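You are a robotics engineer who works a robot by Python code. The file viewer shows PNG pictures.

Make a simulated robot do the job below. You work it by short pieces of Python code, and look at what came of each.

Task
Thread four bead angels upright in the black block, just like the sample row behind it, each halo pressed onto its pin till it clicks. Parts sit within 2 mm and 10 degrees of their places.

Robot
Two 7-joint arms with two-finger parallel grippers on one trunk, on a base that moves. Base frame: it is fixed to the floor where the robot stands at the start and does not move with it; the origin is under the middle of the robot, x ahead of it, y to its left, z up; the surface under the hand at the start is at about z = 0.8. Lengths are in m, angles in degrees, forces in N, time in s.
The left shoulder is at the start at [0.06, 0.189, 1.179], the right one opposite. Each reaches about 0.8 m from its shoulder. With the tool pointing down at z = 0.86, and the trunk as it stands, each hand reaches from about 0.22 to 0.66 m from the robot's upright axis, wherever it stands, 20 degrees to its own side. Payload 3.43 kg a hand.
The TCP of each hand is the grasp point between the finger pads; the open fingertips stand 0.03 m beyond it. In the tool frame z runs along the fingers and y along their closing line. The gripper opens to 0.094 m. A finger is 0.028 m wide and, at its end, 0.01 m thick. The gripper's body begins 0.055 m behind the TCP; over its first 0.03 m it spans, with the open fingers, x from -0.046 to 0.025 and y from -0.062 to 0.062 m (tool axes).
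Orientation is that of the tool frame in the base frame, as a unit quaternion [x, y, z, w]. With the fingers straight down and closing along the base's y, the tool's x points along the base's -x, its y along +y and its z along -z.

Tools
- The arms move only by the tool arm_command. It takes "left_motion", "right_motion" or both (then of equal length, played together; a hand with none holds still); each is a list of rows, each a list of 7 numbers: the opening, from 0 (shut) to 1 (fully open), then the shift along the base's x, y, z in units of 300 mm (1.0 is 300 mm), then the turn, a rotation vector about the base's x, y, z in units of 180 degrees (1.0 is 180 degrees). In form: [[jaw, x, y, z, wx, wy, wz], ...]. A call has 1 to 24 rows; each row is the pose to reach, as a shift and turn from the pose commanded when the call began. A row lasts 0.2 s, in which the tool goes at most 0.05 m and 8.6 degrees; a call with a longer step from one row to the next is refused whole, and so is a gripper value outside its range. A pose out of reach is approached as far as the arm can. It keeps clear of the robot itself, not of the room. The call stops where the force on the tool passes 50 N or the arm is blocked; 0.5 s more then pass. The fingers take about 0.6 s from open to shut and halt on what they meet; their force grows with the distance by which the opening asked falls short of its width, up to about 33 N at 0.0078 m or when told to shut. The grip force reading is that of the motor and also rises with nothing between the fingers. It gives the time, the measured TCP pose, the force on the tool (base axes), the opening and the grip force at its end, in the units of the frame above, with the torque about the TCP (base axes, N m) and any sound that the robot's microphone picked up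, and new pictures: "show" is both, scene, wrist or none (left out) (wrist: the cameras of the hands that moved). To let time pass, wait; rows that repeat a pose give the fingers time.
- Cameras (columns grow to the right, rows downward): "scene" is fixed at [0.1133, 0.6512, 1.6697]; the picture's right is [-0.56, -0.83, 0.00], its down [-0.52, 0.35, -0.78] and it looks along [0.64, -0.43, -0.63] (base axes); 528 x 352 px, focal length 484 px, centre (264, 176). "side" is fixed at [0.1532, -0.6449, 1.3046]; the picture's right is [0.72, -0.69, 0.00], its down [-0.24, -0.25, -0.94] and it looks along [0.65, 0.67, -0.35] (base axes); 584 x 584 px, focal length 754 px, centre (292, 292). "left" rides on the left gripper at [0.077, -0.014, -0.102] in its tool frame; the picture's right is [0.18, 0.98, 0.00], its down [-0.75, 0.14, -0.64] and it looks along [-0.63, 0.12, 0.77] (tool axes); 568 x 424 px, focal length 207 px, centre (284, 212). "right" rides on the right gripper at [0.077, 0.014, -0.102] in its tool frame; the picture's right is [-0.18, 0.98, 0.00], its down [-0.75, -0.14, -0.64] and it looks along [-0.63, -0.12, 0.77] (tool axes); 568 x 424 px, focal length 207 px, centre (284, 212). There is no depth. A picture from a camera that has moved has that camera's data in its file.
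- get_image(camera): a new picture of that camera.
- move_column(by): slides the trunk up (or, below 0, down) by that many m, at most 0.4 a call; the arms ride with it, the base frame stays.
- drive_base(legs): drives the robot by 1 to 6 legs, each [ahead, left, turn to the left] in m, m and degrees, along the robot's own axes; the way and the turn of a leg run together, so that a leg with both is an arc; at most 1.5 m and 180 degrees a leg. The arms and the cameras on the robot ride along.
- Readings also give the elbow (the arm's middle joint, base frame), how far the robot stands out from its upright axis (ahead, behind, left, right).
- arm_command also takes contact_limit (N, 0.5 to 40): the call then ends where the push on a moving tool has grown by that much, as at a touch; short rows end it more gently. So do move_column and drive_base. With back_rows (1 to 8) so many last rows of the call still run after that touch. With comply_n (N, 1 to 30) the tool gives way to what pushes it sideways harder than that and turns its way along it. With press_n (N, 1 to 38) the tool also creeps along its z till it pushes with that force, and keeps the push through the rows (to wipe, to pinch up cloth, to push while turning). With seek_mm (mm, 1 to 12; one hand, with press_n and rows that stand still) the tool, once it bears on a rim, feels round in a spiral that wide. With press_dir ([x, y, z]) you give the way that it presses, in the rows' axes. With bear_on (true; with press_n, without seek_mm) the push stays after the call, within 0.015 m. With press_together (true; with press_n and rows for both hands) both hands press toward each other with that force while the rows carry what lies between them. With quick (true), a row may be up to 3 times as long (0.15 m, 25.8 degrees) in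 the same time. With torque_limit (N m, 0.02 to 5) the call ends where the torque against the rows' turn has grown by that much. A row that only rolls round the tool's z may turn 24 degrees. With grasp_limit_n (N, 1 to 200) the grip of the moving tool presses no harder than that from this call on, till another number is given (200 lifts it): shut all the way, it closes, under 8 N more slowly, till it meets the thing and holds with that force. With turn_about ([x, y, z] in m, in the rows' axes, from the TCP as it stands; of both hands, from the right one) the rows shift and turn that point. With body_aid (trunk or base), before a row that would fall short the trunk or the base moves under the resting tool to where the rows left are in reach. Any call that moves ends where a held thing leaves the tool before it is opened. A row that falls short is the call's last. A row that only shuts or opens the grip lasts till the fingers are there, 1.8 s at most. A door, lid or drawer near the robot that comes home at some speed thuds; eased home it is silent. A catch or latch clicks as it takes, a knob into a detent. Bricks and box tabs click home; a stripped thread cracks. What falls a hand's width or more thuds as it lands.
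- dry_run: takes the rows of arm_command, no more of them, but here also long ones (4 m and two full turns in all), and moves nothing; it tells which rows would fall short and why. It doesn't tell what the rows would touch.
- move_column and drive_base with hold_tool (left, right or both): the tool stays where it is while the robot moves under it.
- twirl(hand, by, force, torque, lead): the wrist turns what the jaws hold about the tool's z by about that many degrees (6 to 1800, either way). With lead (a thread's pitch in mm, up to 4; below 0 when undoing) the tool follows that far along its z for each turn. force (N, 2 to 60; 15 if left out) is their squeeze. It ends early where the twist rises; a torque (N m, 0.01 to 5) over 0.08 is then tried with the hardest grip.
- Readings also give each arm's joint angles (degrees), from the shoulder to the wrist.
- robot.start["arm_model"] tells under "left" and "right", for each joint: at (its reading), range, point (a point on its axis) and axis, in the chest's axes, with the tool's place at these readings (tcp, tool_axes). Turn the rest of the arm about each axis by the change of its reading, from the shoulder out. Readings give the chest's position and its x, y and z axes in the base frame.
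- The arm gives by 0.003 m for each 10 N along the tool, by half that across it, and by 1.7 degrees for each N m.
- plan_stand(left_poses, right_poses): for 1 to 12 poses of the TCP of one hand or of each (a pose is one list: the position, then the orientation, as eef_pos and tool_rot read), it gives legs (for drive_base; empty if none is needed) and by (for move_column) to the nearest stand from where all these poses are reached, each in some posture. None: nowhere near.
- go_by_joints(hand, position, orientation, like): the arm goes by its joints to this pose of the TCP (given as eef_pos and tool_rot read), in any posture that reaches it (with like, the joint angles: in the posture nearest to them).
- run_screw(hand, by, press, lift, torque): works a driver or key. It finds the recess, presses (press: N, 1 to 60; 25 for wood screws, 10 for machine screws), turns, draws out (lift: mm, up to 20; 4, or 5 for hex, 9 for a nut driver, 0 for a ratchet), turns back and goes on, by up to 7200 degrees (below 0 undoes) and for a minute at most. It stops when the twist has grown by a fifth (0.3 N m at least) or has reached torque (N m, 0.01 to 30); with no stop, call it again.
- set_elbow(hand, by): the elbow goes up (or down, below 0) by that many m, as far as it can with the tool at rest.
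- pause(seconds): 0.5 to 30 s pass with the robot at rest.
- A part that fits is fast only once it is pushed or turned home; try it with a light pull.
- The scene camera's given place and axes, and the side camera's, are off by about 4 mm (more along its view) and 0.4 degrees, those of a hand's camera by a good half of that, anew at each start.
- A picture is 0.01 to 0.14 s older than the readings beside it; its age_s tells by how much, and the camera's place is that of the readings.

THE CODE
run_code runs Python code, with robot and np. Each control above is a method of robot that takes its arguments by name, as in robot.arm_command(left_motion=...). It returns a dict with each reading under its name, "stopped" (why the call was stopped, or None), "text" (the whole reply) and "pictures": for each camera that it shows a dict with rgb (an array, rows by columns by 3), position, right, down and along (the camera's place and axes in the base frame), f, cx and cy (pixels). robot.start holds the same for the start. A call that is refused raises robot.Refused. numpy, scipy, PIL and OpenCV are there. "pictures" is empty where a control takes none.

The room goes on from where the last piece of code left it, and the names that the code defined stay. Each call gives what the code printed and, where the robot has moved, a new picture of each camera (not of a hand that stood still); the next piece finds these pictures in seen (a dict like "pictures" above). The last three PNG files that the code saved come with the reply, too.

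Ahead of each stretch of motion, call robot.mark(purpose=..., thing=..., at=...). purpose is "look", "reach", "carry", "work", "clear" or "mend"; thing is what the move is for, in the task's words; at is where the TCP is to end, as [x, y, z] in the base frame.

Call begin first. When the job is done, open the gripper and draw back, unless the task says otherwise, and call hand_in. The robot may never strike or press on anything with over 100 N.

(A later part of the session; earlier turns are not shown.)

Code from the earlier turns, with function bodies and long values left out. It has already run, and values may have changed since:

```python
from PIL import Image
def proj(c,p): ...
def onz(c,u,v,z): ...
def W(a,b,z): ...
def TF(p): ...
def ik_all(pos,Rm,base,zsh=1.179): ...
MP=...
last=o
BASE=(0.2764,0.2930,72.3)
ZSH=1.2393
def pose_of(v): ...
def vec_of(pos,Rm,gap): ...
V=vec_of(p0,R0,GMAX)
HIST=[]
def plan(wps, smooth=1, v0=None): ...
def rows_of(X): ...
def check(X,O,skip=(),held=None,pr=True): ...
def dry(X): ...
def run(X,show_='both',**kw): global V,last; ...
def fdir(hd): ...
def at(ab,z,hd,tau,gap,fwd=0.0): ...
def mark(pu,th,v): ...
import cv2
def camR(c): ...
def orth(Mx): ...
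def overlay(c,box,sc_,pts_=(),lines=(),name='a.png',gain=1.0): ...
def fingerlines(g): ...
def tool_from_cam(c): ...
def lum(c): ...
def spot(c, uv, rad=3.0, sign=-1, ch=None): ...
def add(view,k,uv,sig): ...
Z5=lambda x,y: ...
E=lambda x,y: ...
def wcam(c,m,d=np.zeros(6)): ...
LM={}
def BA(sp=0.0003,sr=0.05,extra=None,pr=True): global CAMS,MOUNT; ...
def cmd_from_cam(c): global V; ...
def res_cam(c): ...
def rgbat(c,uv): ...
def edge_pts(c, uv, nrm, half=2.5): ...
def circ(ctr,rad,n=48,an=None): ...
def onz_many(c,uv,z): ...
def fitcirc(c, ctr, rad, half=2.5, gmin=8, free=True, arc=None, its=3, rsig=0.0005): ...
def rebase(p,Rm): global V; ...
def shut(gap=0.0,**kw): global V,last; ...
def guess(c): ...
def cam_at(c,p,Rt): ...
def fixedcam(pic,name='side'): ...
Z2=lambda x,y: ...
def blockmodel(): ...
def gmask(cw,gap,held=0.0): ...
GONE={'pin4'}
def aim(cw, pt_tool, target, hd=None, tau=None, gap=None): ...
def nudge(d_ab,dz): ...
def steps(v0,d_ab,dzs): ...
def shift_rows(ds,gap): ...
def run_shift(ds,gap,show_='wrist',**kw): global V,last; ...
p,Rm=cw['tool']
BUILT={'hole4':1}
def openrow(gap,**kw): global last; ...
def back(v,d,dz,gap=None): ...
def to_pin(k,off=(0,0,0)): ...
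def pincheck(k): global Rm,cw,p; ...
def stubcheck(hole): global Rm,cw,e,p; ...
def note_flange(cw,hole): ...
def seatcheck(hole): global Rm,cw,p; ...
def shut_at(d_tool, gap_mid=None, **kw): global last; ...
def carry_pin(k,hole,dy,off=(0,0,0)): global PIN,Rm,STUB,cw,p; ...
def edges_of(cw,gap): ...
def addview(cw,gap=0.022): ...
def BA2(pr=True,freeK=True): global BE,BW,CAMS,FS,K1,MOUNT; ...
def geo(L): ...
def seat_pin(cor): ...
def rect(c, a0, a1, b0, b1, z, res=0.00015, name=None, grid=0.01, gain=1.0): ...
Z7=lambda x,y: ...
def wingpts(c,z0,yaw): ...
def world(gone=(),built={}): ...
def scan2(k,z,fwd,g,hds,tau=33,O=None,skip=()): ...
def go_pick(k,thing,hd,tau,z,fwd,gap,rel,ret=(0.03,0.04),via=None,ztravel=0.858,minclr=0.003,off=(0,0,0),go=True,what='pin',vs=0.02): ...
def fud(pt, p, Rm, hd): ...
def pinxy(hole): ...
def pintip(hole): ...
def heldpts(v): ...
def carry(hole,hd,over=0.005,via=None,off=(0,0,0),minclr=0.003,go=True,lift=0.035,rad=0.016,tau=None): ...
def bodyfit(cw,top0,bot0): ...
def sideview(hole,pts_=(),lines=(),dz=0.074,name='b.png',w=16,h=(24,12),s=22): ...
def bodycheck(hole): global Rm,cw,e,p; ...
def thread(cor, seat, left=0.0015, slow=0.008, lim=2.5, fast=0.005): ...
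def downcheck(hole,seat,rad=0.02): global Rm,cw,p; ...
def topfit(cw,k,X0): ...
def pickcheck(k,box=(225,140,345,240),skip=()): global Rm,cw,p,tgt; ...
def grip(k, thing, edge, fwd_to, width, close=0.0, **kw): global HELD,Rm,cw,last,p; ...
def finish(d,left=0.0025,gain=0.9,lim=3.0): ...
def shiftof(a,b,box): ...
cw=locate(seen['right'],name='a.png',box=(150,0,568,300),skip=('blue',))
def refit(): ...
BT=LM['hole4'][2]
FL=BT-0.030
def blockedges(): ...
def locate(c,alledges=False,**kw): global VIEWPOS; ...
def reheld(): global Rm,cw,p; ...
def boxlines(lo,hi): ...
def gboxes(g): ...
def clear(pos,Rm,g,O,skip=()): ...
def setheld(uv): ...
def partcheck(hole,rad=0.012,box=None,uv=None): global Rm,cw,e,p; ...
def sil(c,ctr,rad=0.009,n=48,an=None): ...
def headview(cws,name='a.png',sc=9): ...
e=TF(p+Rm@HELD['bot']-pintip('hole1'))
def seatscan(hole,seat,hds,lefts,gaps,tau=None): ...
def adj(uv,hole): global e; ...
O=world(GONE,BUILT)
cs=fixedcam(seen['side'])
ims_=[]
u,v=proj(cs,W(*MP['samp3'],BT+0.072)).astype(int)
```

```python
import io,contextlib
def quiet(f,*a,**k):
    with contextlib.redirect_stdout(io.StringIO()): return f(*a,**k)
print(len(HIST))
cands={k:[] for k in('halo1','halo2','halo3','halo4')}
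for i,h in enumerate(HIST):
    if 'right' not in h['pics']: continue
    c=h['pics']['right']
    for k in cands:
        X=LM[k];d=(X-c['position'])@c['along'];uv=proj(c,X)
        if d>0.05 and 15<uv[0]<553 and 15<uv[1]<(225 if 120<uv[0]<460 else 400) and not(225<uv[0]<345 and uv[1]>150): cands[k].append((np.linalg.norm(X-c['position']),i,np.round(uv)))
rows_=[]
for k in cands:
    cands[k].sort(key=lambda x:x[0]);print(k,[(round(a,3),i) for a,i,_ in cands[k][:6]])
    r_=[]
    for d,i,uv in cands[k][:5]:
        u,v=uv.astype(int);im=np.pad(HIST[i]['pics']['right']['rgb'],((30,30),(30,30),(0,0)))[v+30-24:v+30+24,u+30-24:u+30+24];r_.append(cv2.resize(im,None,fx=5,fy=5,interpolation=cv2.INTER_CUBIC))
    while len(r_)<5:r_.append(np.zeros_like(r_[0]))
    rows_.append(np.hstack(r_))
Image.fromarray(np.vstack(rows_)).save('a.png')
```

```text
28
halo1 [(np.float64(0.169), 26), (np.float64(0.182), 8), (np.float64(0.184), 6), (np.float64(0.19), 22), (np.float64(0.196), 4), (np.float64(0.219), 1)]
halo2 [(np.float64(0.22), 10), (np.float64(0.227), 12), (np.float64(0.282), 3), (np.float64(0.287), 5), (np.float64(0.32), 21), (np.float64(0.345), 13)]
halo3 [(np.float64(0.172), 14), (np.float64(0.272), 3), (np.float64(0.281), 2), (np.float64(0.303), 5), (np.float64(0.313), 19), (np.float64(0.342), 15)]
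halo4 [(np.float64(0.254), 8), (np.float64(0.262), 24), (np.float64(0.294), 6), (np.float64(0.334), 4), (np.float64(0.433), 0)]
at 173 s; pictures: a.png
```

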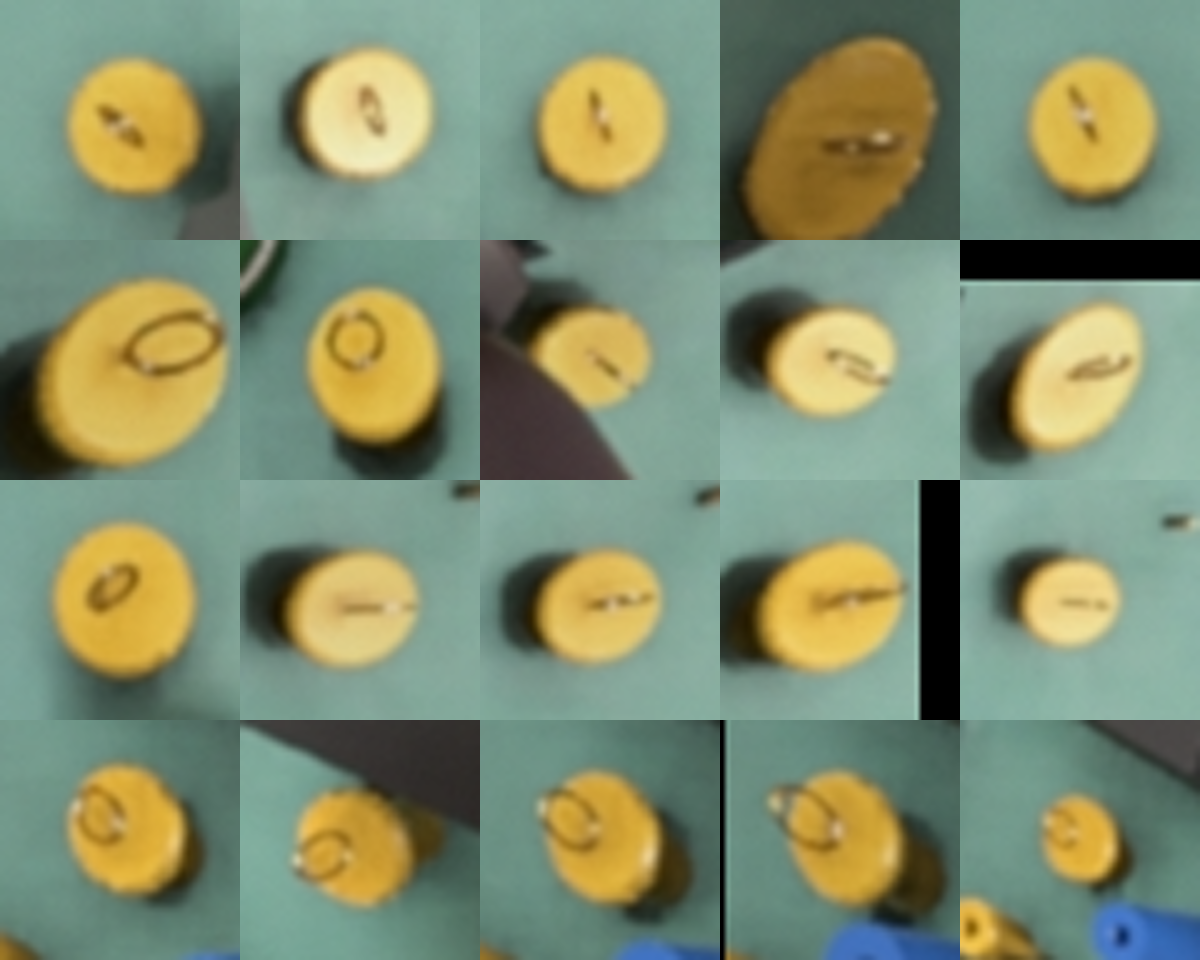

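```python
from scipy import ndimage as ndi
def looppts(ctr,psi,r=0.004,h=0.0055,n=40):
    an=np.linspace(0,2*np.pi,n+1);return ctr+np.outer(np.cos(an)*r,W(*fdir(psi),0))+np.outer(np.sin(an)*r+h,[0,0,1])
def darkmap(c):
    I=c['rgb'][...,0].astype(np.float32);return np.clip(cv2.morphologyEx(I,cv2.MORPH_CLOSE,np.ones((5,5),np.uint8))-I,0,50)
def loopfit(views,psis=np.arange(0,180,2.),rs=(0.0035,0.004,0.0045),hs=(0.004,0.005,0.006,0.007),sh=(-0.5,0,0.5)):
    best=[]
    D=[darkmap(c) for c,_ in views]
    for psi in psis:
        b=(-1,)
        for r in rs:
            for h in hs:
                s=0
                for (c,ctr),Dm in zip(views,D):
                    uv=proj(c,looppts(ctr,psi,r,h))-0.5
                    s+=max(ndi.map_coordinates(Dm,[uv[:,1]+dy,uv[:,0]+dx],order=1).mean() for dx in sh for dy in sh)
                if s>b[0]:b=(s,psi,r,h)
        best.append(b)
    return max(best)
LOOP={};rows_=[]
for k in cands:
    views=[]
    for d,i,uv in cands[k][:5]:
        if (k,i) in(('halo2',3),('halo1',22)):continue
        c=HIST[i]['pics']['right'];F=fitcirc(c,LM[k],0.0102,half=4.5,rsig=0.0003);views.append((c,F['c']))
    b=loopfit(views);LOOP[k]=b[1];print(k,np.round(b,4),[loopfit([v_],rs=(b[2],),hs=(b[3],))[1] for v_ in views])
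    r_=[]
    for c,ctr in views[:4]:
        u,v=proj(c,ctr).astype(int);u=np.clip(u,24,544);v=np.clip(v,24,400);r_.append(overlay(c,(u-24,v-24,u+24,v+24),6,lines=[proj(c,looppts(ctr,*b[1:]))],name=None))
    rows_.append(np.hstack(r_))
Image.fromarray(np.vstack(rows_)).save('a.png')
```

```text
halo1 [1.637503e+02 1.440000e+02 3.500000e-03 4.000000e-03] [np.float64(146.0), np.float64(144.0), np.float64(142.0), np.float64(144.0)]
halo2 [1.457196e+02 1.700000e+02 3.500000e-03 4.000000e-03] [np.float64(160.0), np.float64(174.0), np.float64(168.0), np.float64(174.0)]
halo3 [1.83037e+02 3.40000e+01 3.50000e-03 4.00000e-03] [np.float64(34.0), np.float64(34.0), np.float64(40.0), np.float64(36.0), np.float64(32.0)]
halo4 [1.003113e+02 1.020000e+02 3.500000e-03 5.000000e-03] [np.float64(96.0), np.float64(114.0), np.float64(94.0), np.float64(102.0), np.float64(76.0)]
at 173 s; pictures: a.png
```

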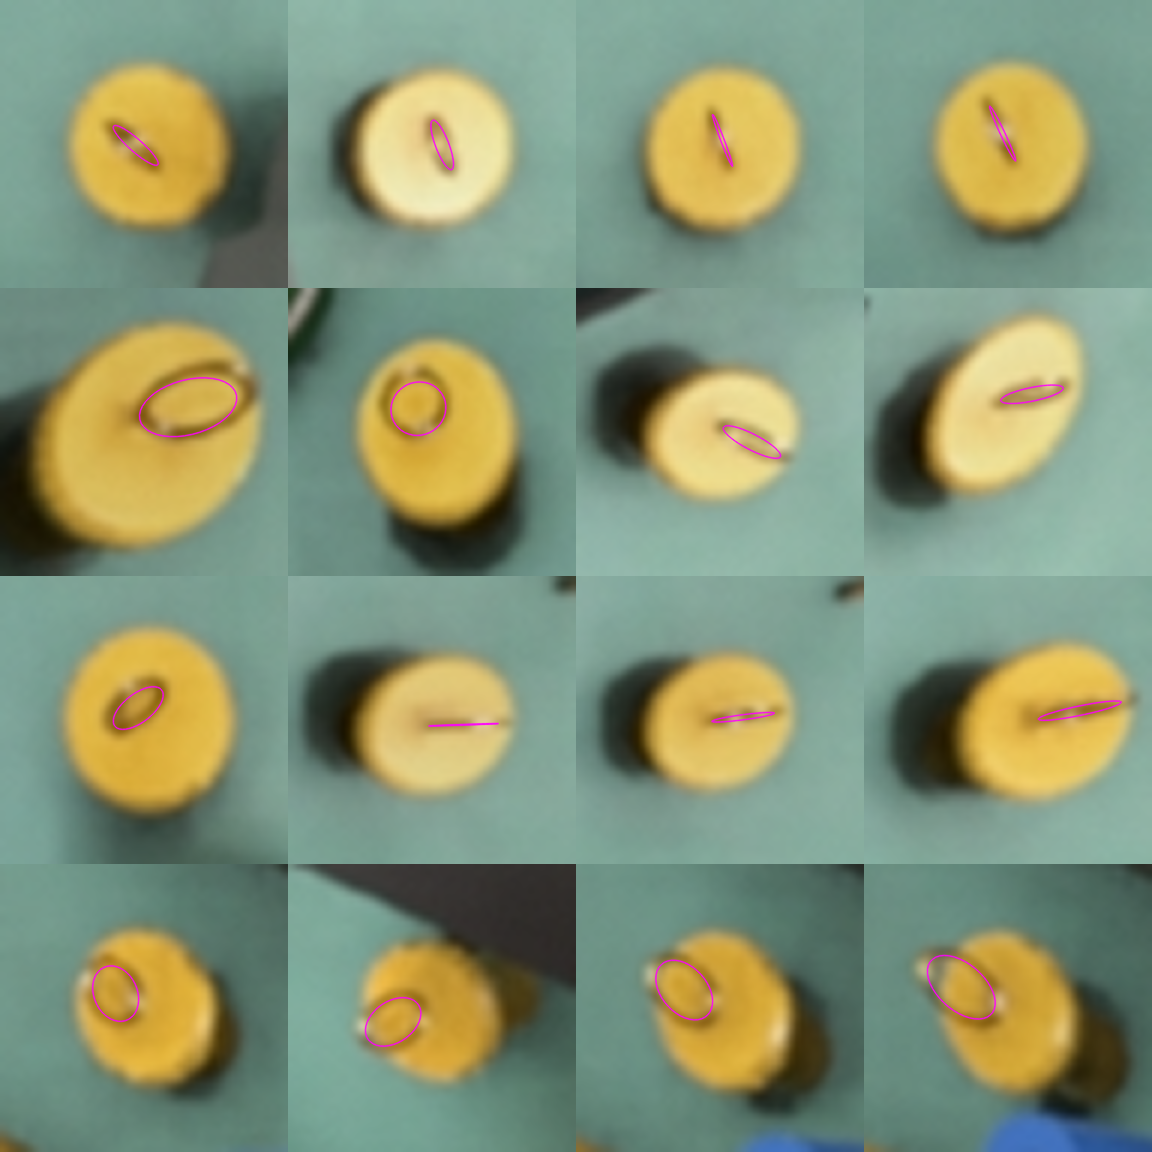

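```python
print([(j['range']) for j in robot.start['arm_model']['right']['joints']] if 'joints' in robot.start['arm_model']['right'] else robot.start['arm_model']['right'])
def famb(o):
    if not len(o): return o
    return o[(abs(o[:,4])<160)&(o[:,5]>5)&(o[:,5]<54)&(abs(o[:,6])<168)&(abs(o[:,0])<127)]
def scan3(ab,z,fwd,g,hds,tau,O,skip=()):
    for hd in hds:
        v=at(ab,z,hd,tau,g,fwd);pos,Rm_=pose_of(v);o_,d=ik_all(pos,Rm_,BASE,ZSH);o2=famb(o_)
        c=min((clear(pos+[0,0,dz],Rm_,g,O,tuple(skip)) for dz in (0,0.005,0.01,0.02,0.04)),key=lambda x:x[0])
        print('   lean %d hd %d: ik %d/%d d=%.3f clr %.1f %s'%(tau,hd,len(o2),len(o_)//2,d,c[0]*1000,c[1]),np.round(o2[len(o2)//2]) if len(o2) else '')
for tau in(0,5):
    print('halo4');scan3(MP['halo4'],FL+0.003,0.013,0.031,[-80,-85,-90],tau,O,('halo4',))
    print('hole1');scan3(MP['hole1'],BT+0.068,0.013,0.031,[-90,-100],tau,O)
    print('halo1');scan3(MP['halo1'],FL+0.003,0.013,0.031,[-50,-60,-70],tau,O,('halo1',))
    print('hole2');scan3(MP['hole2'],BT+0.068,0.013,0.031,[-103,-113,-123],tau,O)
```

```text
{'at': [-7.11, 11.06, 18.17, 114.1, 0.0, 36.68, 7.11], 'range': [[-129.0, 129.0], [-18.0, 155.0], [-26.0, 95.0], [2.0, 147.0], [-164.0, 164.0], [-115.0, 55.0], [-172.0, 172.0]], 'point': [[0.0589, -0.1897, -0.0997], [0.0588, -0.1898, 0.0003], [0.0889, -0.1862, 0.1561], [0.1957, -0.173, 0.2779], [0.2746, -0.1631, 0.2293], [0.3838, -0.1493, 0.0819], [0.3839, -0.1493, 0.0119]], 'axis': [[0.001, 0.0008, -1.0], [-0.1238, 0.9923, 0.0007], [-0.1238, 0.9923, 0.0007], [-0.1238, 0.9923, 0.0007], [0.5935, 0.0746, -0.8014], [-0.1238, 0.9923, 0.0007], [0.0009, 0.0008, -1.0]], 'slides': [False, False, False, False, False, False, False], 'tcp': [0.384, -0.1492, -0.1231], 'tool_axes': [[-1.0, 0.0, -0.0009], [0.0, 1.0, 0.0008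], [0.0009, 0.0008, -1.0]]}
halo4
   lean 0 hd -80: ik 6/9 d=0.568 clr 4.3 block [ 72.  85.  10.  39.   0.  46. -87.]
   lean 0 hd -85: ik 6/9 d=0.568 clr 6.8 block [ 72.  85.  10.  39.   0.  46. -82.]
   lean 0 hd -90: ik 7/9 d=0.568 clr 9.3 block [ 72.  83.  17.  31.   0.  48. -77.]
hole1
   lean 0 hd -90: ik 7/11 d=0.519 clr 10.4 Ahole1 [ 78.  55.  34.  45.   0.  46. -83.]
   lean 0 hd -100: ik 7/11 d=0.519 clr 10.4 Ahole1 [ 78.  55.  34.  45.  -0.  46. -73.]
halo1
code130:14: UserWarning: Gimbal lock detected. Setting third angle to zero since it is not possible to uniquely determine all angles.
  print('halo1');scan3(MP['halo1'],FL+0.003,0.013,0.031,[-50,-60,-70],tau,O,('halo1',))
   lean 0 hd -50: ik 9/14 d=0.379 clr 4.8 rack [  72.   31.   76.   58.    0.   14. -117.]
   lean 0 hd -60: ik 9/14 d=0.379 clr 7.3 rack [  72.   31.   76.   58.    0.   14. -107.]
   lean 0 hd -70: ik 9/14 d=0.379 clr 10.2 rack [ 72.  31.  77.  58.   0.  14. -97.]
hole2
   lean 0 hd -103: ik 8/11 d=0.516 clr 10.4 Ahole2 [ 86.  54.  36.  44.   0.  46. -78.]
   lean 0 hd -113: ik 8/11 d=0.516 clr 9.6 Ahole2 [ 86.  54.  36.  44.   0.  46. -68.]
   lean 0 hd -123: ik 7/11 d=0.516 clr 7.1 Ahole2 [ 86.  54.  36.  44.   0.  46. -58.]
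halo4
   lean 5 hd -80: ik 4/7 d=0.569 clr 7.2 block [ 69.  84.  15.  33.  -7.  49. -80.]
   lean 5 hd -85: ik 4/8 d=0.571 clr 9.6 block [ 69.  86.  12.  34.  -7.  49. -75.]
   lean 5 hd -90: ik 5/9 d=0.572 clr 12.1 block [ 69.  87.   9.  36.  -6.  50. -70.]
hole1
   lean 5 hd -90: ik 6/10 d=0.522 clr 11.2 Ahole1 [ 76.  57.  31.  46.  -7.  47. -77.]
   lean 5 hd -100: ik 6/11 d=0.525 clr 11.1 Ahole1 [ 76.  58.  28.  48.  -6.  48. -67.]
halo1
   lean 5 hd -50: ik 12/14 d=0.371 clr 4.1 rack [ 68.  36.  66.  71. -37.   8. -76.]
   lean 5 hd -60: ik 13/15 d=0.374 clr 6.3 rack [ 68.  37.  64.  71. -35.   8. -68.]
   lean 5 hd -70: ik 13/14 d=0.377 clr 9.3 rack [ 68.  35.  67.  67. -27.  11. -66.]
hole2
   lean 5 hd -103: ik 8/12 d=0.521 clr 11.2 Ahole2 [ 84.  59.  25.  53.  -7.  45. -71.]
   lean 5 hd -113: ik 5/11 d=0.524 clr 10.8 Ahole2 [ 84.  58.  29.  47.  -6.  48. -62.]
   lean 5 hd -123: ik 5/11 d=0.527 clr 8.5 Ahole2 [ 84.  60.  26.  49.  -6.  49. -52.]
at 173 s; pictures: none, as the robot has not moved
```

```python
via=[np.array([0.905,0.43,0.930,-72,22,0.029]),np.array([0.914,0.505,0.925,-84,7,0.033])]
go_pick('halo4','halo',-87,4,FL+0.008,0.0135,0.033,0.026,ret=(0.004,0.032),via=via,ztravel=0.885,what='dark head',go=False)
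```

```text
rows 13 clearance 3.6 mm Ahole2 row 0.0
dry: every row is in reach
at 173 s; pictures: scene, side
```

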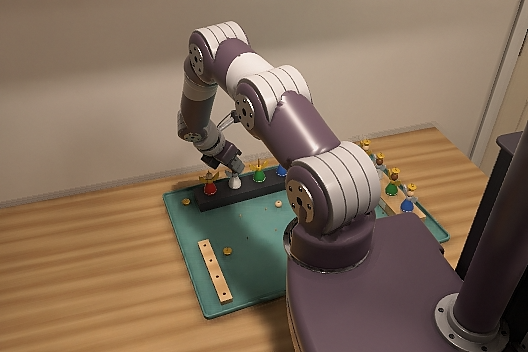

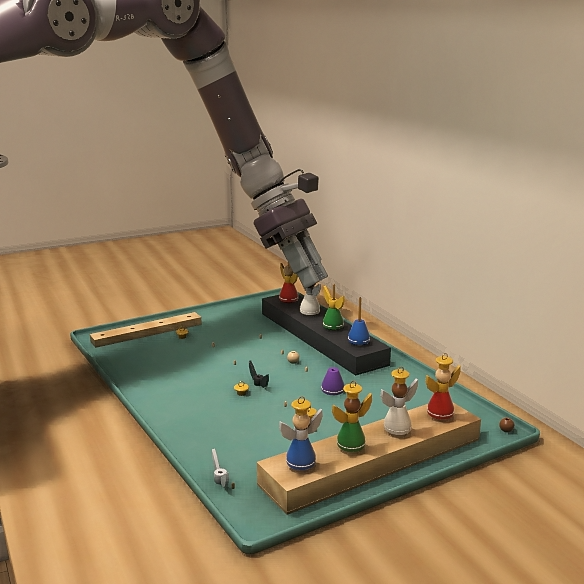

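```python
def profile(X,O,v0=None):
    Xs=np.vstack([V if v0 is None else v0,X]);out=[]
    for a_,b_ in zip(Xs[:-1],Xs[1:]):
        c=min((clear(*pose_of(a_+(b_-a_)*t),max((a_+(b_-a_)*t)[5],0.003),O) for t in(0.33,0.67,1.0)),key=lambda x:x[0]);out.append('%.0f:%s'%(c[0]*1000,c[1]))
    print(' '.join(out))
def pickpath(k,hd,tau,z,fwd,gap,rel,ret,via,ztravel,off=(0,0,0),vs=0.02):
    g1=at(MP[k],z,hd,tau,gap,fwd);g1[:3]+=off;w1=g1.copy();w1[2]=max(ztravel,z+0.02)
    v0=V.copy();v0[5]=rel;r1=back(v0,*ret)
    wps=[(r1,0.025)]+([(v_,0.045) for v_ in via] if via else [])+[(w1,0.045),(back(g1,0,0.028) if w1[2]>z+0.035 else w1,0.025),(back(g1,0,0.004),vs),(g1,0.003)]
    X=plan(wps,v0=v0);profile(X,world(GONE,BUILT),v0);return X
X=pickpath('halo4',-87,4,FL+0.008,0.0135,0.033,0.026,(0.004,0.032),via,0.885);print(np.round(X,3))
```

```text
4:Ahole2 6:Ahole2 13:Ahole2 27:Ahole2 24:Ahole1 22:Ahole1 13:Ahole1 11:Ahole1 19:Ahole1 12:block 7:halo4 6:halo4 6:halo4
[[ 9.0400e-01  3.8100e-01  8.9200e-01 -6.3011e+01  3.3306e+01  2.6000e-02]
 [ 9.0400e-01  3.8700e-01  9.0700e-01 -6.3867e+01  3.2229e+01  2.6000e-02]
 [ 9.0400e-01  4.0300e-01  9.2100e-01 -6.6791e+01  2.8552e+01  2.7000e-02]
 [ 9.0500e-01  4.2700e-01  9.2700e-01 -7.1286e+01  2.2906e+01  2.9000e-02]
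 [ 9.0800e-01  4.5600e-01  9.2800e-01 -7.6145e+01  1.6820e+01  3.0000e-02]
 [ 9.1200e-01  4.8500e-01  9.2300e-01 -8.0829e+01  1.1035e+01  3.2000e-02]
 [ 9.1400e-01  5.1000e-01  9.0500e-01 -8.4579e+01  6.6080e+00  3.3000e-02]
 [ 9.1600e-01  5.2300e-01  8.7800e-01 -8.6538e+01  4.4620e+00  3.3000e-02]
 [ 9.1600e-01  5.2600e-01  8.5100e-01 -8.7000e+01  4.0000e+00  3.3000e-02]
 [ 9.1600e-01  5.2600e-01  8.3000e-01 -8.7000e+01  4.0000e+00  3.3000e-02]
 [ 9.1600e-01  5.2600e-01  8.1700e-01 -8.7000e+01  4.0000e+00  3.3000e-02]
 [ 9.1600e-01  5.2600e-01  8.1200e-01 -8.7000e+01  4.0000e+00  3.3000e-02]
 [ 9.1600e-01  5.2600e-01  8.1100e-01 -8.7000e+01  4.0000e+00  3.3000e-02]]
at 173 s; pictures: none, as the robot has not moved
```

```python
via=[np.array([0.905,0.43,0.930,-72,22,0.029]),np.array([0.915,0.522,0.930,-86,5,0.033])]
X=pickpath('halo4',-87,4,FL+0.008,0.0135,0.033,0.026,(0.004,0.032),via,0.885)
go_pick('halo4','halo',-87,4,FL+0.008,0.0135,0.033,0.026,ret=(0.004,0.032),via=via,ztravel=0.885,what='dark head')
```

```text
4:Ahole2 6:Ahole2 12:Ahole2 26:Ahole2 25:Ahole1 26:Ahole1 29:Ahole1 19:Ahole1 20:Ahole1 20:block 12:blockside 6:halo4 6:halo4 6:halo4
rows 14 clearance 3.6 mm Ahole2 row 0.0
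open: gap 0.0264 [0.2, 0.1, -0.1] None []
t 176.6 V [ 9.162e-01  5.263e-01  8.111e-01 -8.700e+01  4.000e+00  3.300e-02] res [ 2.97 -3.09  0.82 -0.02  0.24  0.2 ] F [-0.5, 0.3, -0.5] gap 0.0328 0.1 J [70.4, 90.7, -5.4, 49.7, -5.3, 46.1, -74.8] chest z 1.2391
at 177 s; pictures: scene, right, side
```

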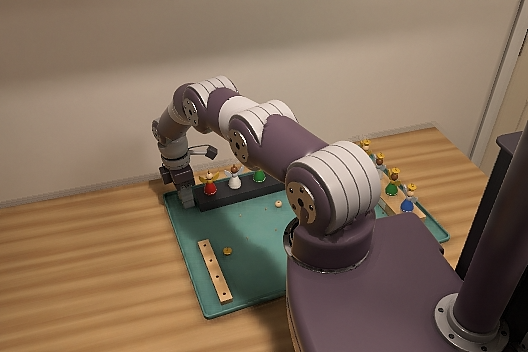

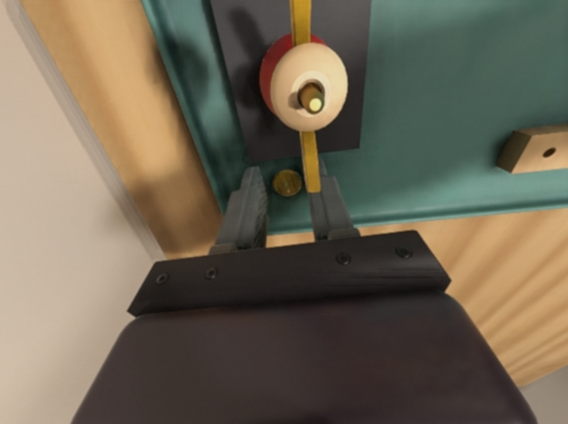

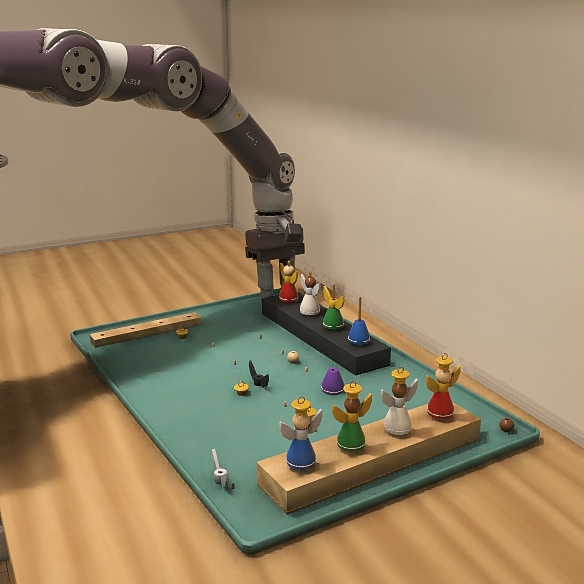

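```python
pickcheck('halo4',box=(240,125,335,215))
cs=fixedcam(seen['side']);overlay(cs,(255,240,385,370),7,name='b.png',gain=1.2)
```

```text
located: vs readings [-0.7 -0.  -0.2] [ 0.01  0.   -0.06] vs cmd [ 0.53 -1.15  1.05] [0.11 0.22 0.11]
   [] edges [(15, -0.01)]
halo4 seen - map [-0.19  1.82  0.  ] ahead, across, up [10.5   1.09  1.36] edge over floor 9.0
at 177 s; pictures: a.png, b.png
```

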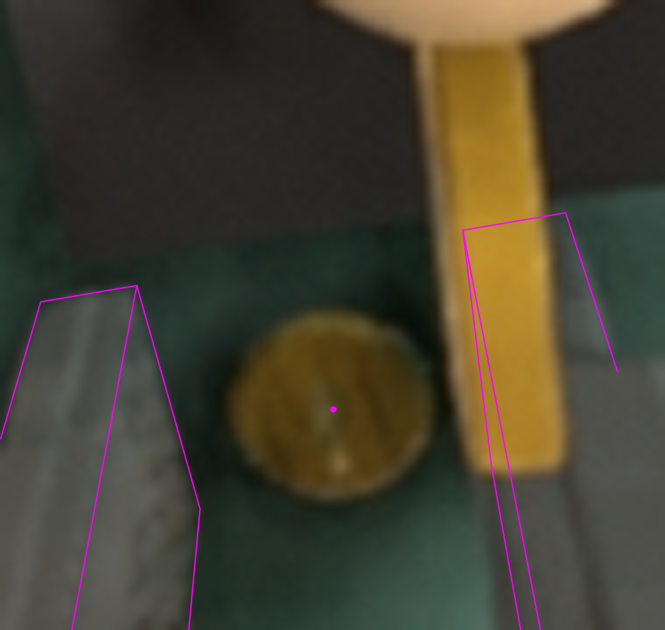

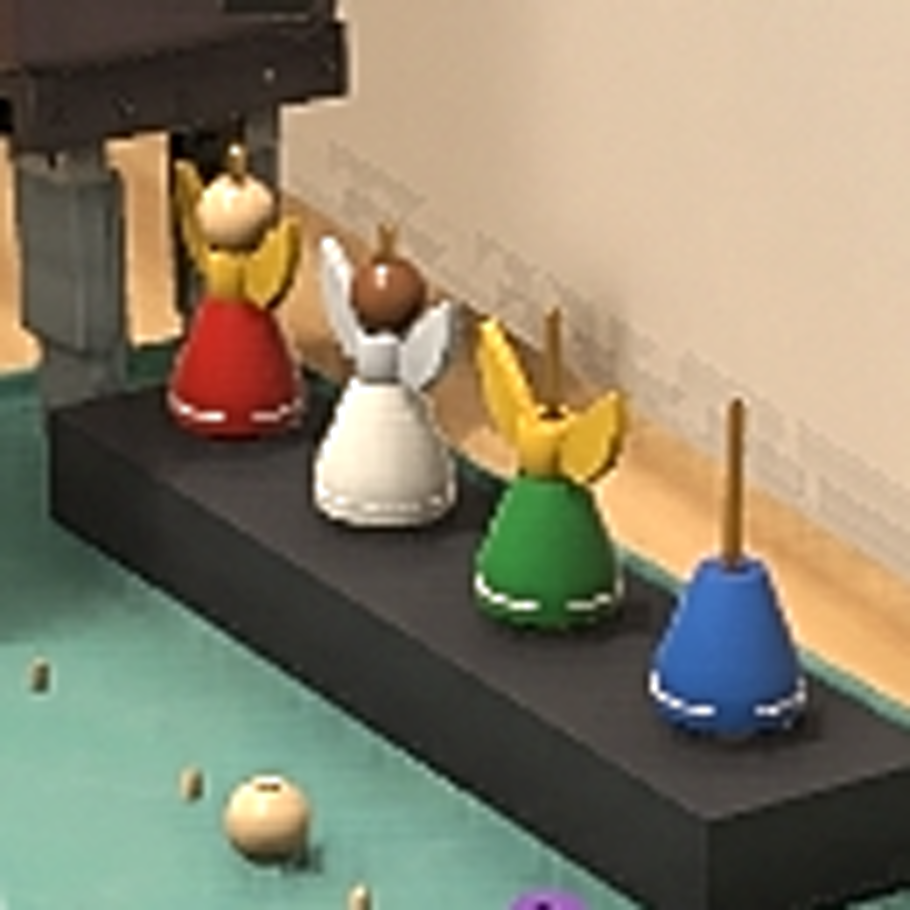

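```python
CLOSE1=cw
grip('halo4','halo',0.0035,0.012,0.021,grasp_limit_n=30)
def haloview(cws,name='a.png',sc=11,psi=None):
    ims_=[]
    for c_ in cws:
        p_,R_=c_['tool'];top=p_+R_@HELD['top'];bot=p_+R_@HELD['bot'];u,v=proj(c_,top).astype(int)
        L_=[proj(c_,circ(top,0.0105,an=np.linspace(0,2*np.pi,49))),proj(c_,circ(bot,0.006,an=np.linspace(0,2*np.pi,49)))]
        if psi is not None:L_.append(proj(c_,looppts(top,psi,0.004,0.005)))
        ims_.append(overlay(c_,(u-25,v-28,u+25,v+22),sc,name=None,gain=1.8));ims_.append(overlay(c_,(u-25,v-28,u+25,v+22),sc,pts_=[proj(c_,top)],lines=L_,name=None,gain=1.8))
    Image.fromarray(np.vstack([np.hstack(ims_[i:i+2]) for i in range(0,len(ims_),2)])).save(name)
haloview([cw],psi=102)
```

```text
shut: gap 0.0197 force 33.0 [0.5, 0.6, 0.5] None
located: vs readings [-0.4 -0.  -0.1] [ 0.    0.   -0.01] vs cmd [-0.32 -0.33 -0.77] [-0.1   0.07  0.04]
   [] edges [(4, 0.01)]
held: top px [286.34 184.55] moved [-0.8  -1.47  0.  ] ahead, across, up [13.12  0.58  7.68] edge over floor 2.7
at 178 s; pictures: scene, right, side, a.png
```

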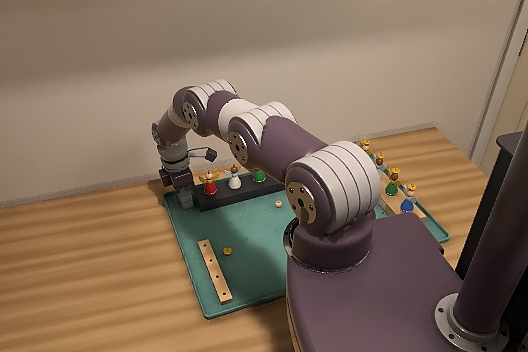

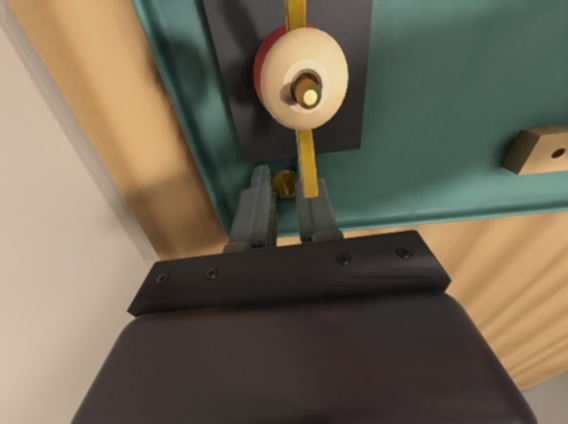

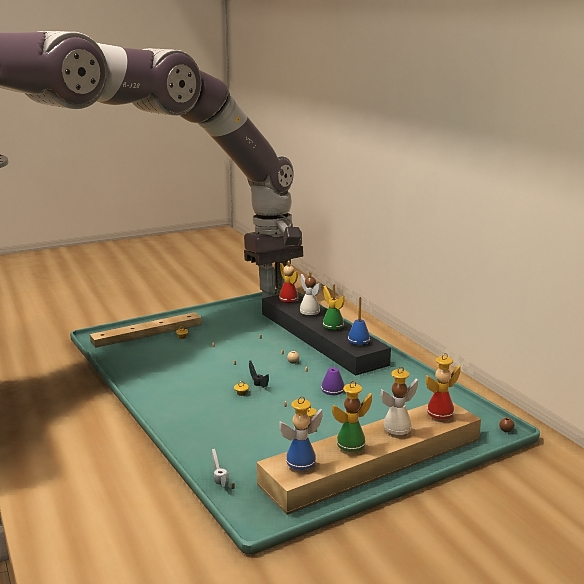

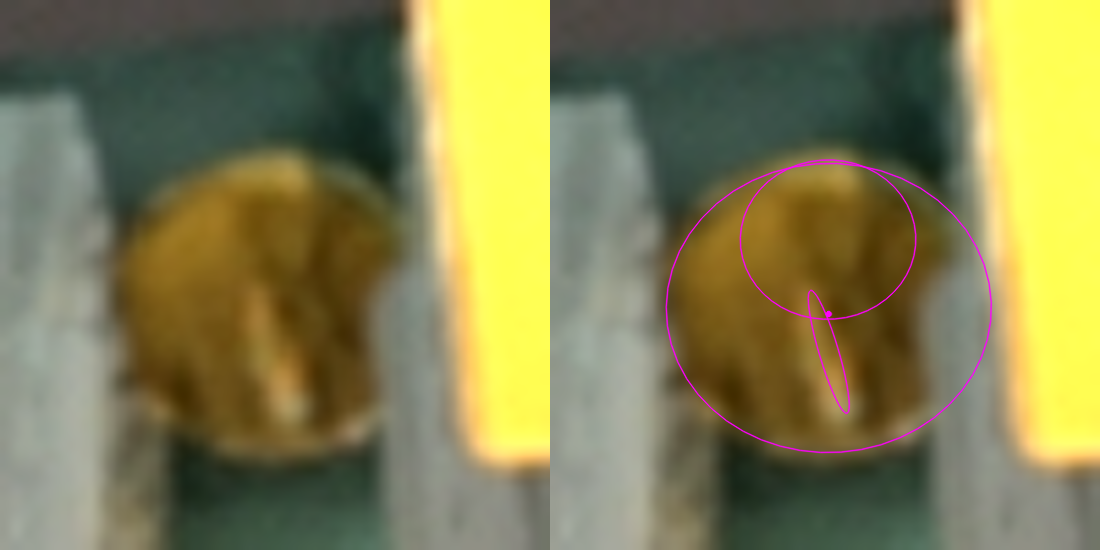

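```python
setheld((285.65,184.2))
carry('hole1',-98,rad=0.011,lift=0.09,over=0.005)
```

```text
[13.48  0.15  7.68]
rows 11 clearance 8.6 mm Ahole1 row 11.7
held part clearance 5.0 Ahole1
t 180.9 V [  0.9064   0.4609   0.9148 -98.       3.9721   0.    ] res [ 0.92 -1.6  -0.6   0.03 -0.22  0.25] F [0.3, 0.5, -0.1] gap 0.0197 33.4 J [76.9, 67.7, -0.7, 71.3, -5.7, 42.7, -69.9] chest z 1.2391
at 181 s; pictures: scene, right, side
```

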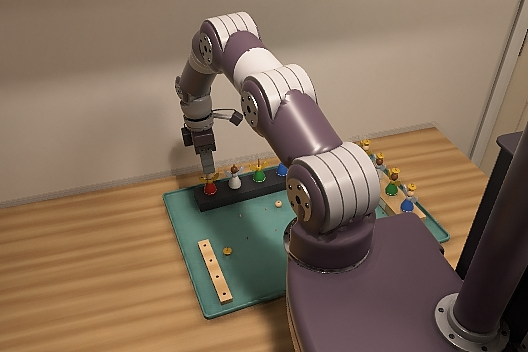

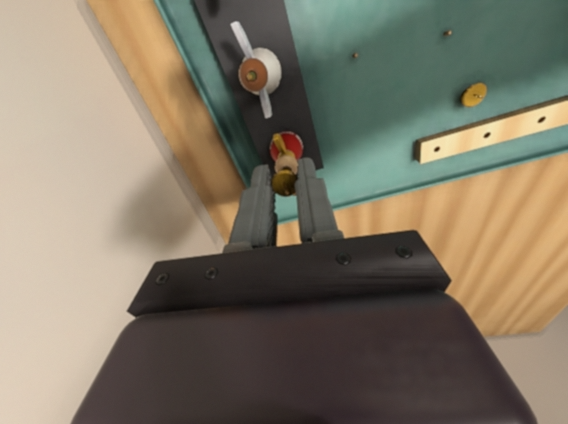

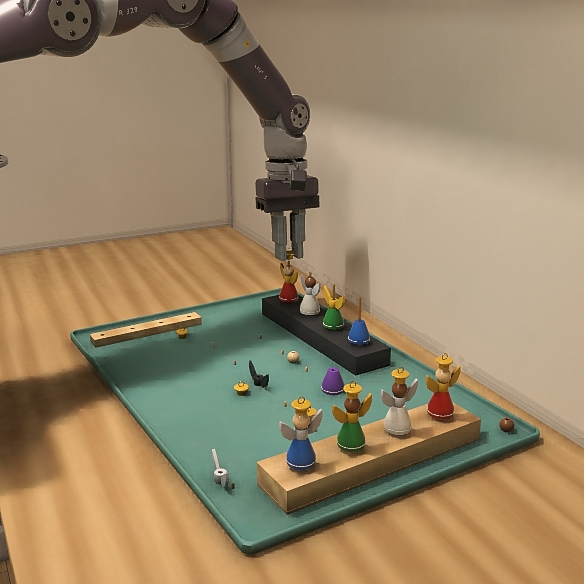

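```python
partcheck('hole1',rad=0.012);haloview([cw],psi=90.6)
```

```text
located: vs readings [-1.2 -1.  -0.2] [-0.03 -0.12  0.02] vs cmd [-0.06 -0.73 -1.05] [ 0.01 -0.31  0.23]
   [('halo1', [-0.0, -0.0])] edges [(22, 0.02), (34, 0.01)]
top px fit [284.88 183.88] used [285.65 184.2 ] bottom - tip [ 0.01 -0.74  3.94]
at 181 s; pictures: c.png, b.png, a.png
```

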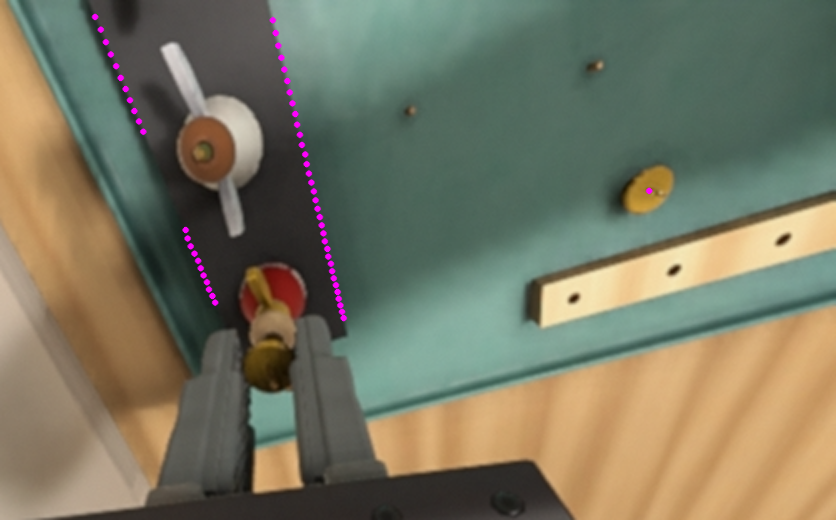

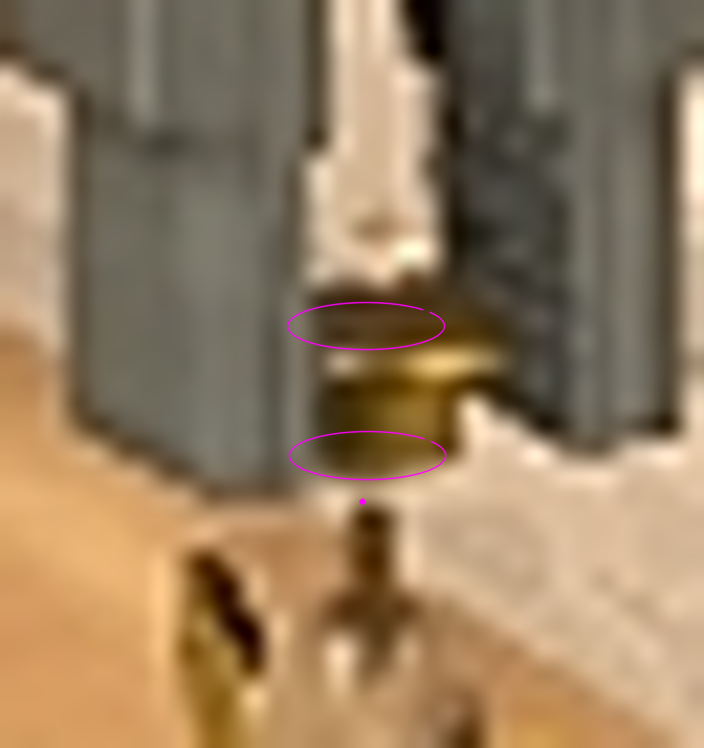

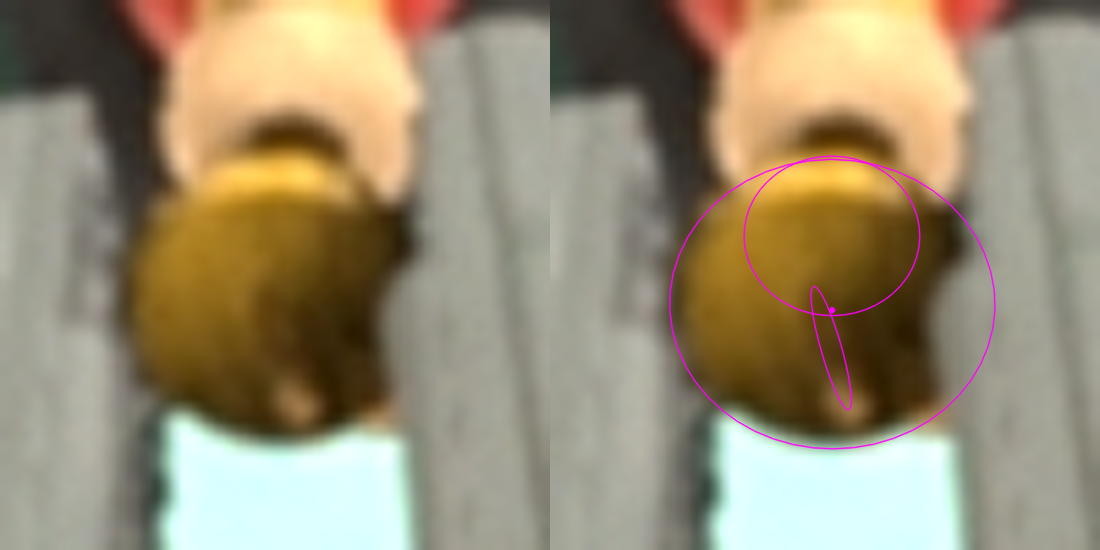

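```python
def halodown(cor,depth,lim=3.0):
    rebase(p,Rm);tot=e[2]+depth
    zs=np.r_[0.0,0.001,np.linspace(0.0025,tot,int(np.ceil((tot-0.0025)/0.0015))+1)]
    mark('carry',HELD['thing'],nudge(np.array(cor),-tot));return run_shift([[cor[0],cor[1],-z] for z in zs],0.0,contact_limit=lim)
halodown([-0.0001,0.0007],0.0094)
d=downcheck('hole1',0.0646,0.012);haloview([cw]);sideview('hole1',[pintip('hole1')],[circ(p+Rm@HELD['bot'],0.006)],h=(16,18))
```

```text
t 183.5 V [  0.9062   0.4609   0.9004 -97.7659   3.9211   0.    ] F [0.4, -1.3, 0.8] M [0.0, -0.04, 0.02] gap 0.0197 32.8 J [76.8, 69.0, -0.2, 70.6, -6.0, 41.6, -69.5]
heard: snap
located: vs readings [-0.8 -0.8 -0.3] [-0.06 -0.13 -0.05] vs cmd [-0.85  1.23  1.39] [-0.09 -0.07  0.06]
   [('halo1', [-0.0, -0.0])] edges [(19, -0.01), (33, 0.04)]
bottom - seat [-0.92  1.19  1.41]
at 184 s; pictures: scene, right, side, a.png, b.png
```

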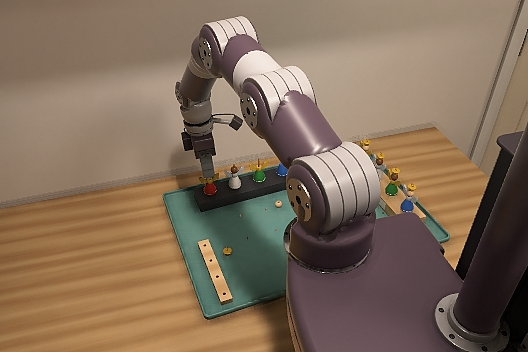

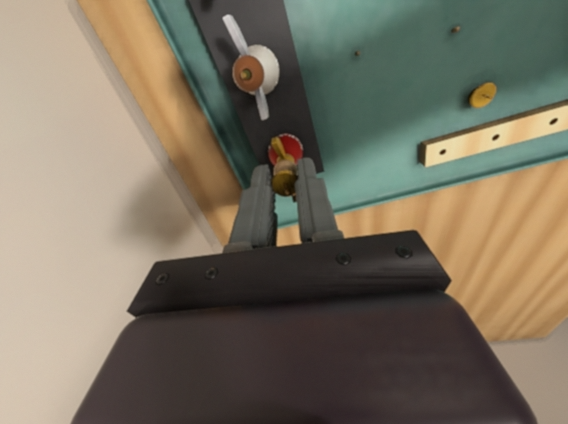

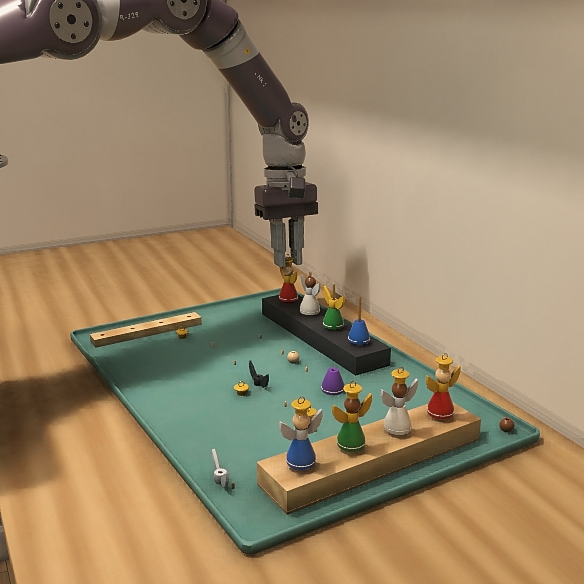

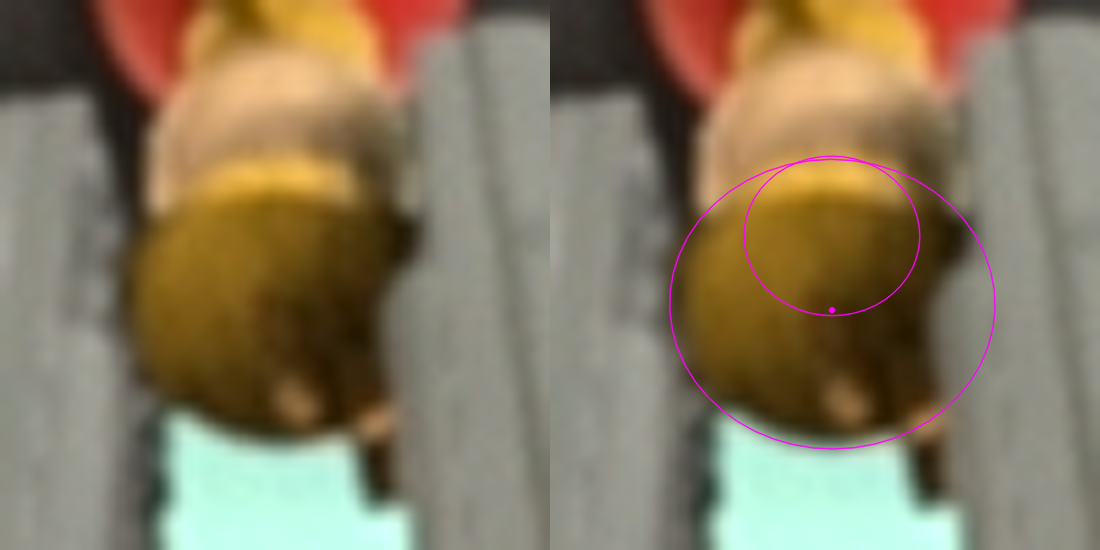

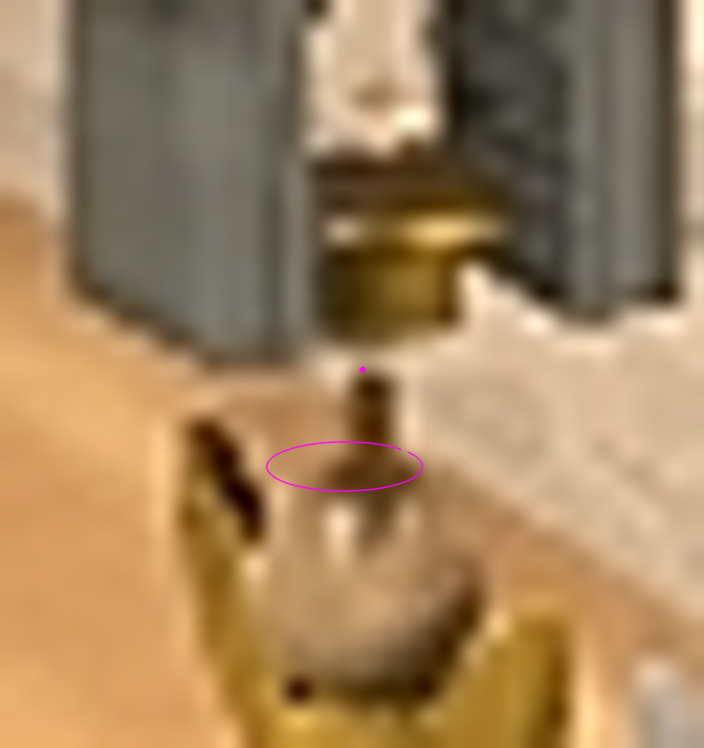

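```python
print(last['text'])
sideview('hole1',[pintip('hole1')],[circ(p+Rm@HELD['bot'],0.006)],h=(16,18))
```

```text
clock: 183.5
left_eef_pos: [-0.076, 0.708, 1.1615]
left_tool_rot: [-0.59, 0.807, 0.0, -0.001]
left_contact_force: [0.6, -0.4, 1.2]
left_moment: [-0.01, -0.03, 0.0]
left_finger_gap: 0.0943
left_finger_force: 0.1
left_joint angles: [50.2, 18.4, 1.6, 113.4, 0.0, 46.8, -50.1]
left_elbow: [0.0423, 0.5216, 1.5302]
right_eef_pos: [0.9812, 0.2389, 0.9322]
right_tool_rot: [-0.571, 0.82, -0.022, -0.028]
right_contact_force: [0.4, -1.3, 0.8]
right_moment: [0.0, -0.04, 0.02]
right_finger_gap: 0.0197
right_finger_force: 32.8
right_joint angles: [76.8, 69.0, -0.2, 70.6, -6.0, 41.6, -69.5]
right_elbow: [0.7837, 0.2656, 1.3239]
right joints allow a turn about the tool's z of: [240.0, -100.0]
trunk travel left (down, up): [-0.811, 0.179]
robot x, y, heading: [0.2759, 0.2923, 72.2]
stands out: [0.343, 0.264, 0.524, 0.738]
chest position: [0.2782, 0.2922, 1.2391]
chest axes: [[0.3036, 0.9528, -0.0004], [-0.9528, 0.3036, 0.0007], [0.0008, 0.0001, 1.0]]
heard: snap
stops so far: 1
at 184 s; pictures: b.png
```

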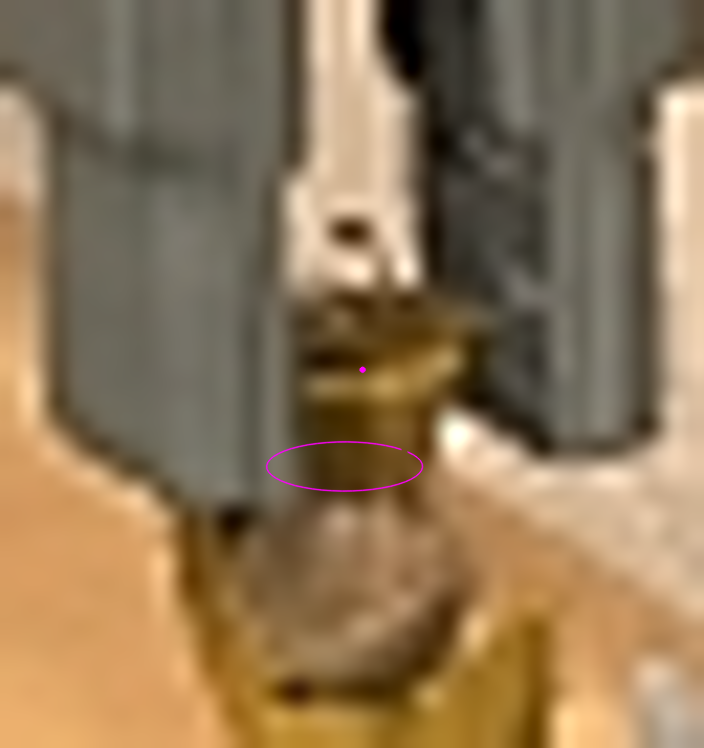

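```python
mark('work','halo',nudge(np.array([0.0007,-0.0007]),-0.003))
o=run_shift([[0.0007,-0.0007,-z] for z in(0.0005,0.0013,0.0021,0.003,0.003,0.003)],0.0,contact_limit=7)
print([ln for ln in o['text'].split('\n') if 'mean' in ln])
d=downcheck('hole1',0.0646,0.012);haloview([cw])
```

```text
t 184.9 V [  0.9061   0.4614   0.8988 -97.7061   3.9982   0.    ] F [-1.0, 0.9, 7.0] M [-0.01, 0.02, 0.02] gap 0.0197 33.1 J [76.9, 69.4, -0.4, 70.0, -5.8, 42.1, -69.7]
['left_mean force: [-0.28, -0.08, -0.34]', 'right_mean force: [-1.11, 0.16, 6.53]']
located: vs readings [ 0.7 -7.  -2.2] [ 2.53  0.39 -0.44] vs cmd [ 0.63 -5.1   0.93] [ 2.64  0.55 -0.44]
   [('halo1', [-0.0, -0.0])] edges [(19, -0.22), (34, 0.09)]
bottom - seat [ 0.28 -4.46 -1.26]
at 185 s; pictures: scene, side, a.png
```

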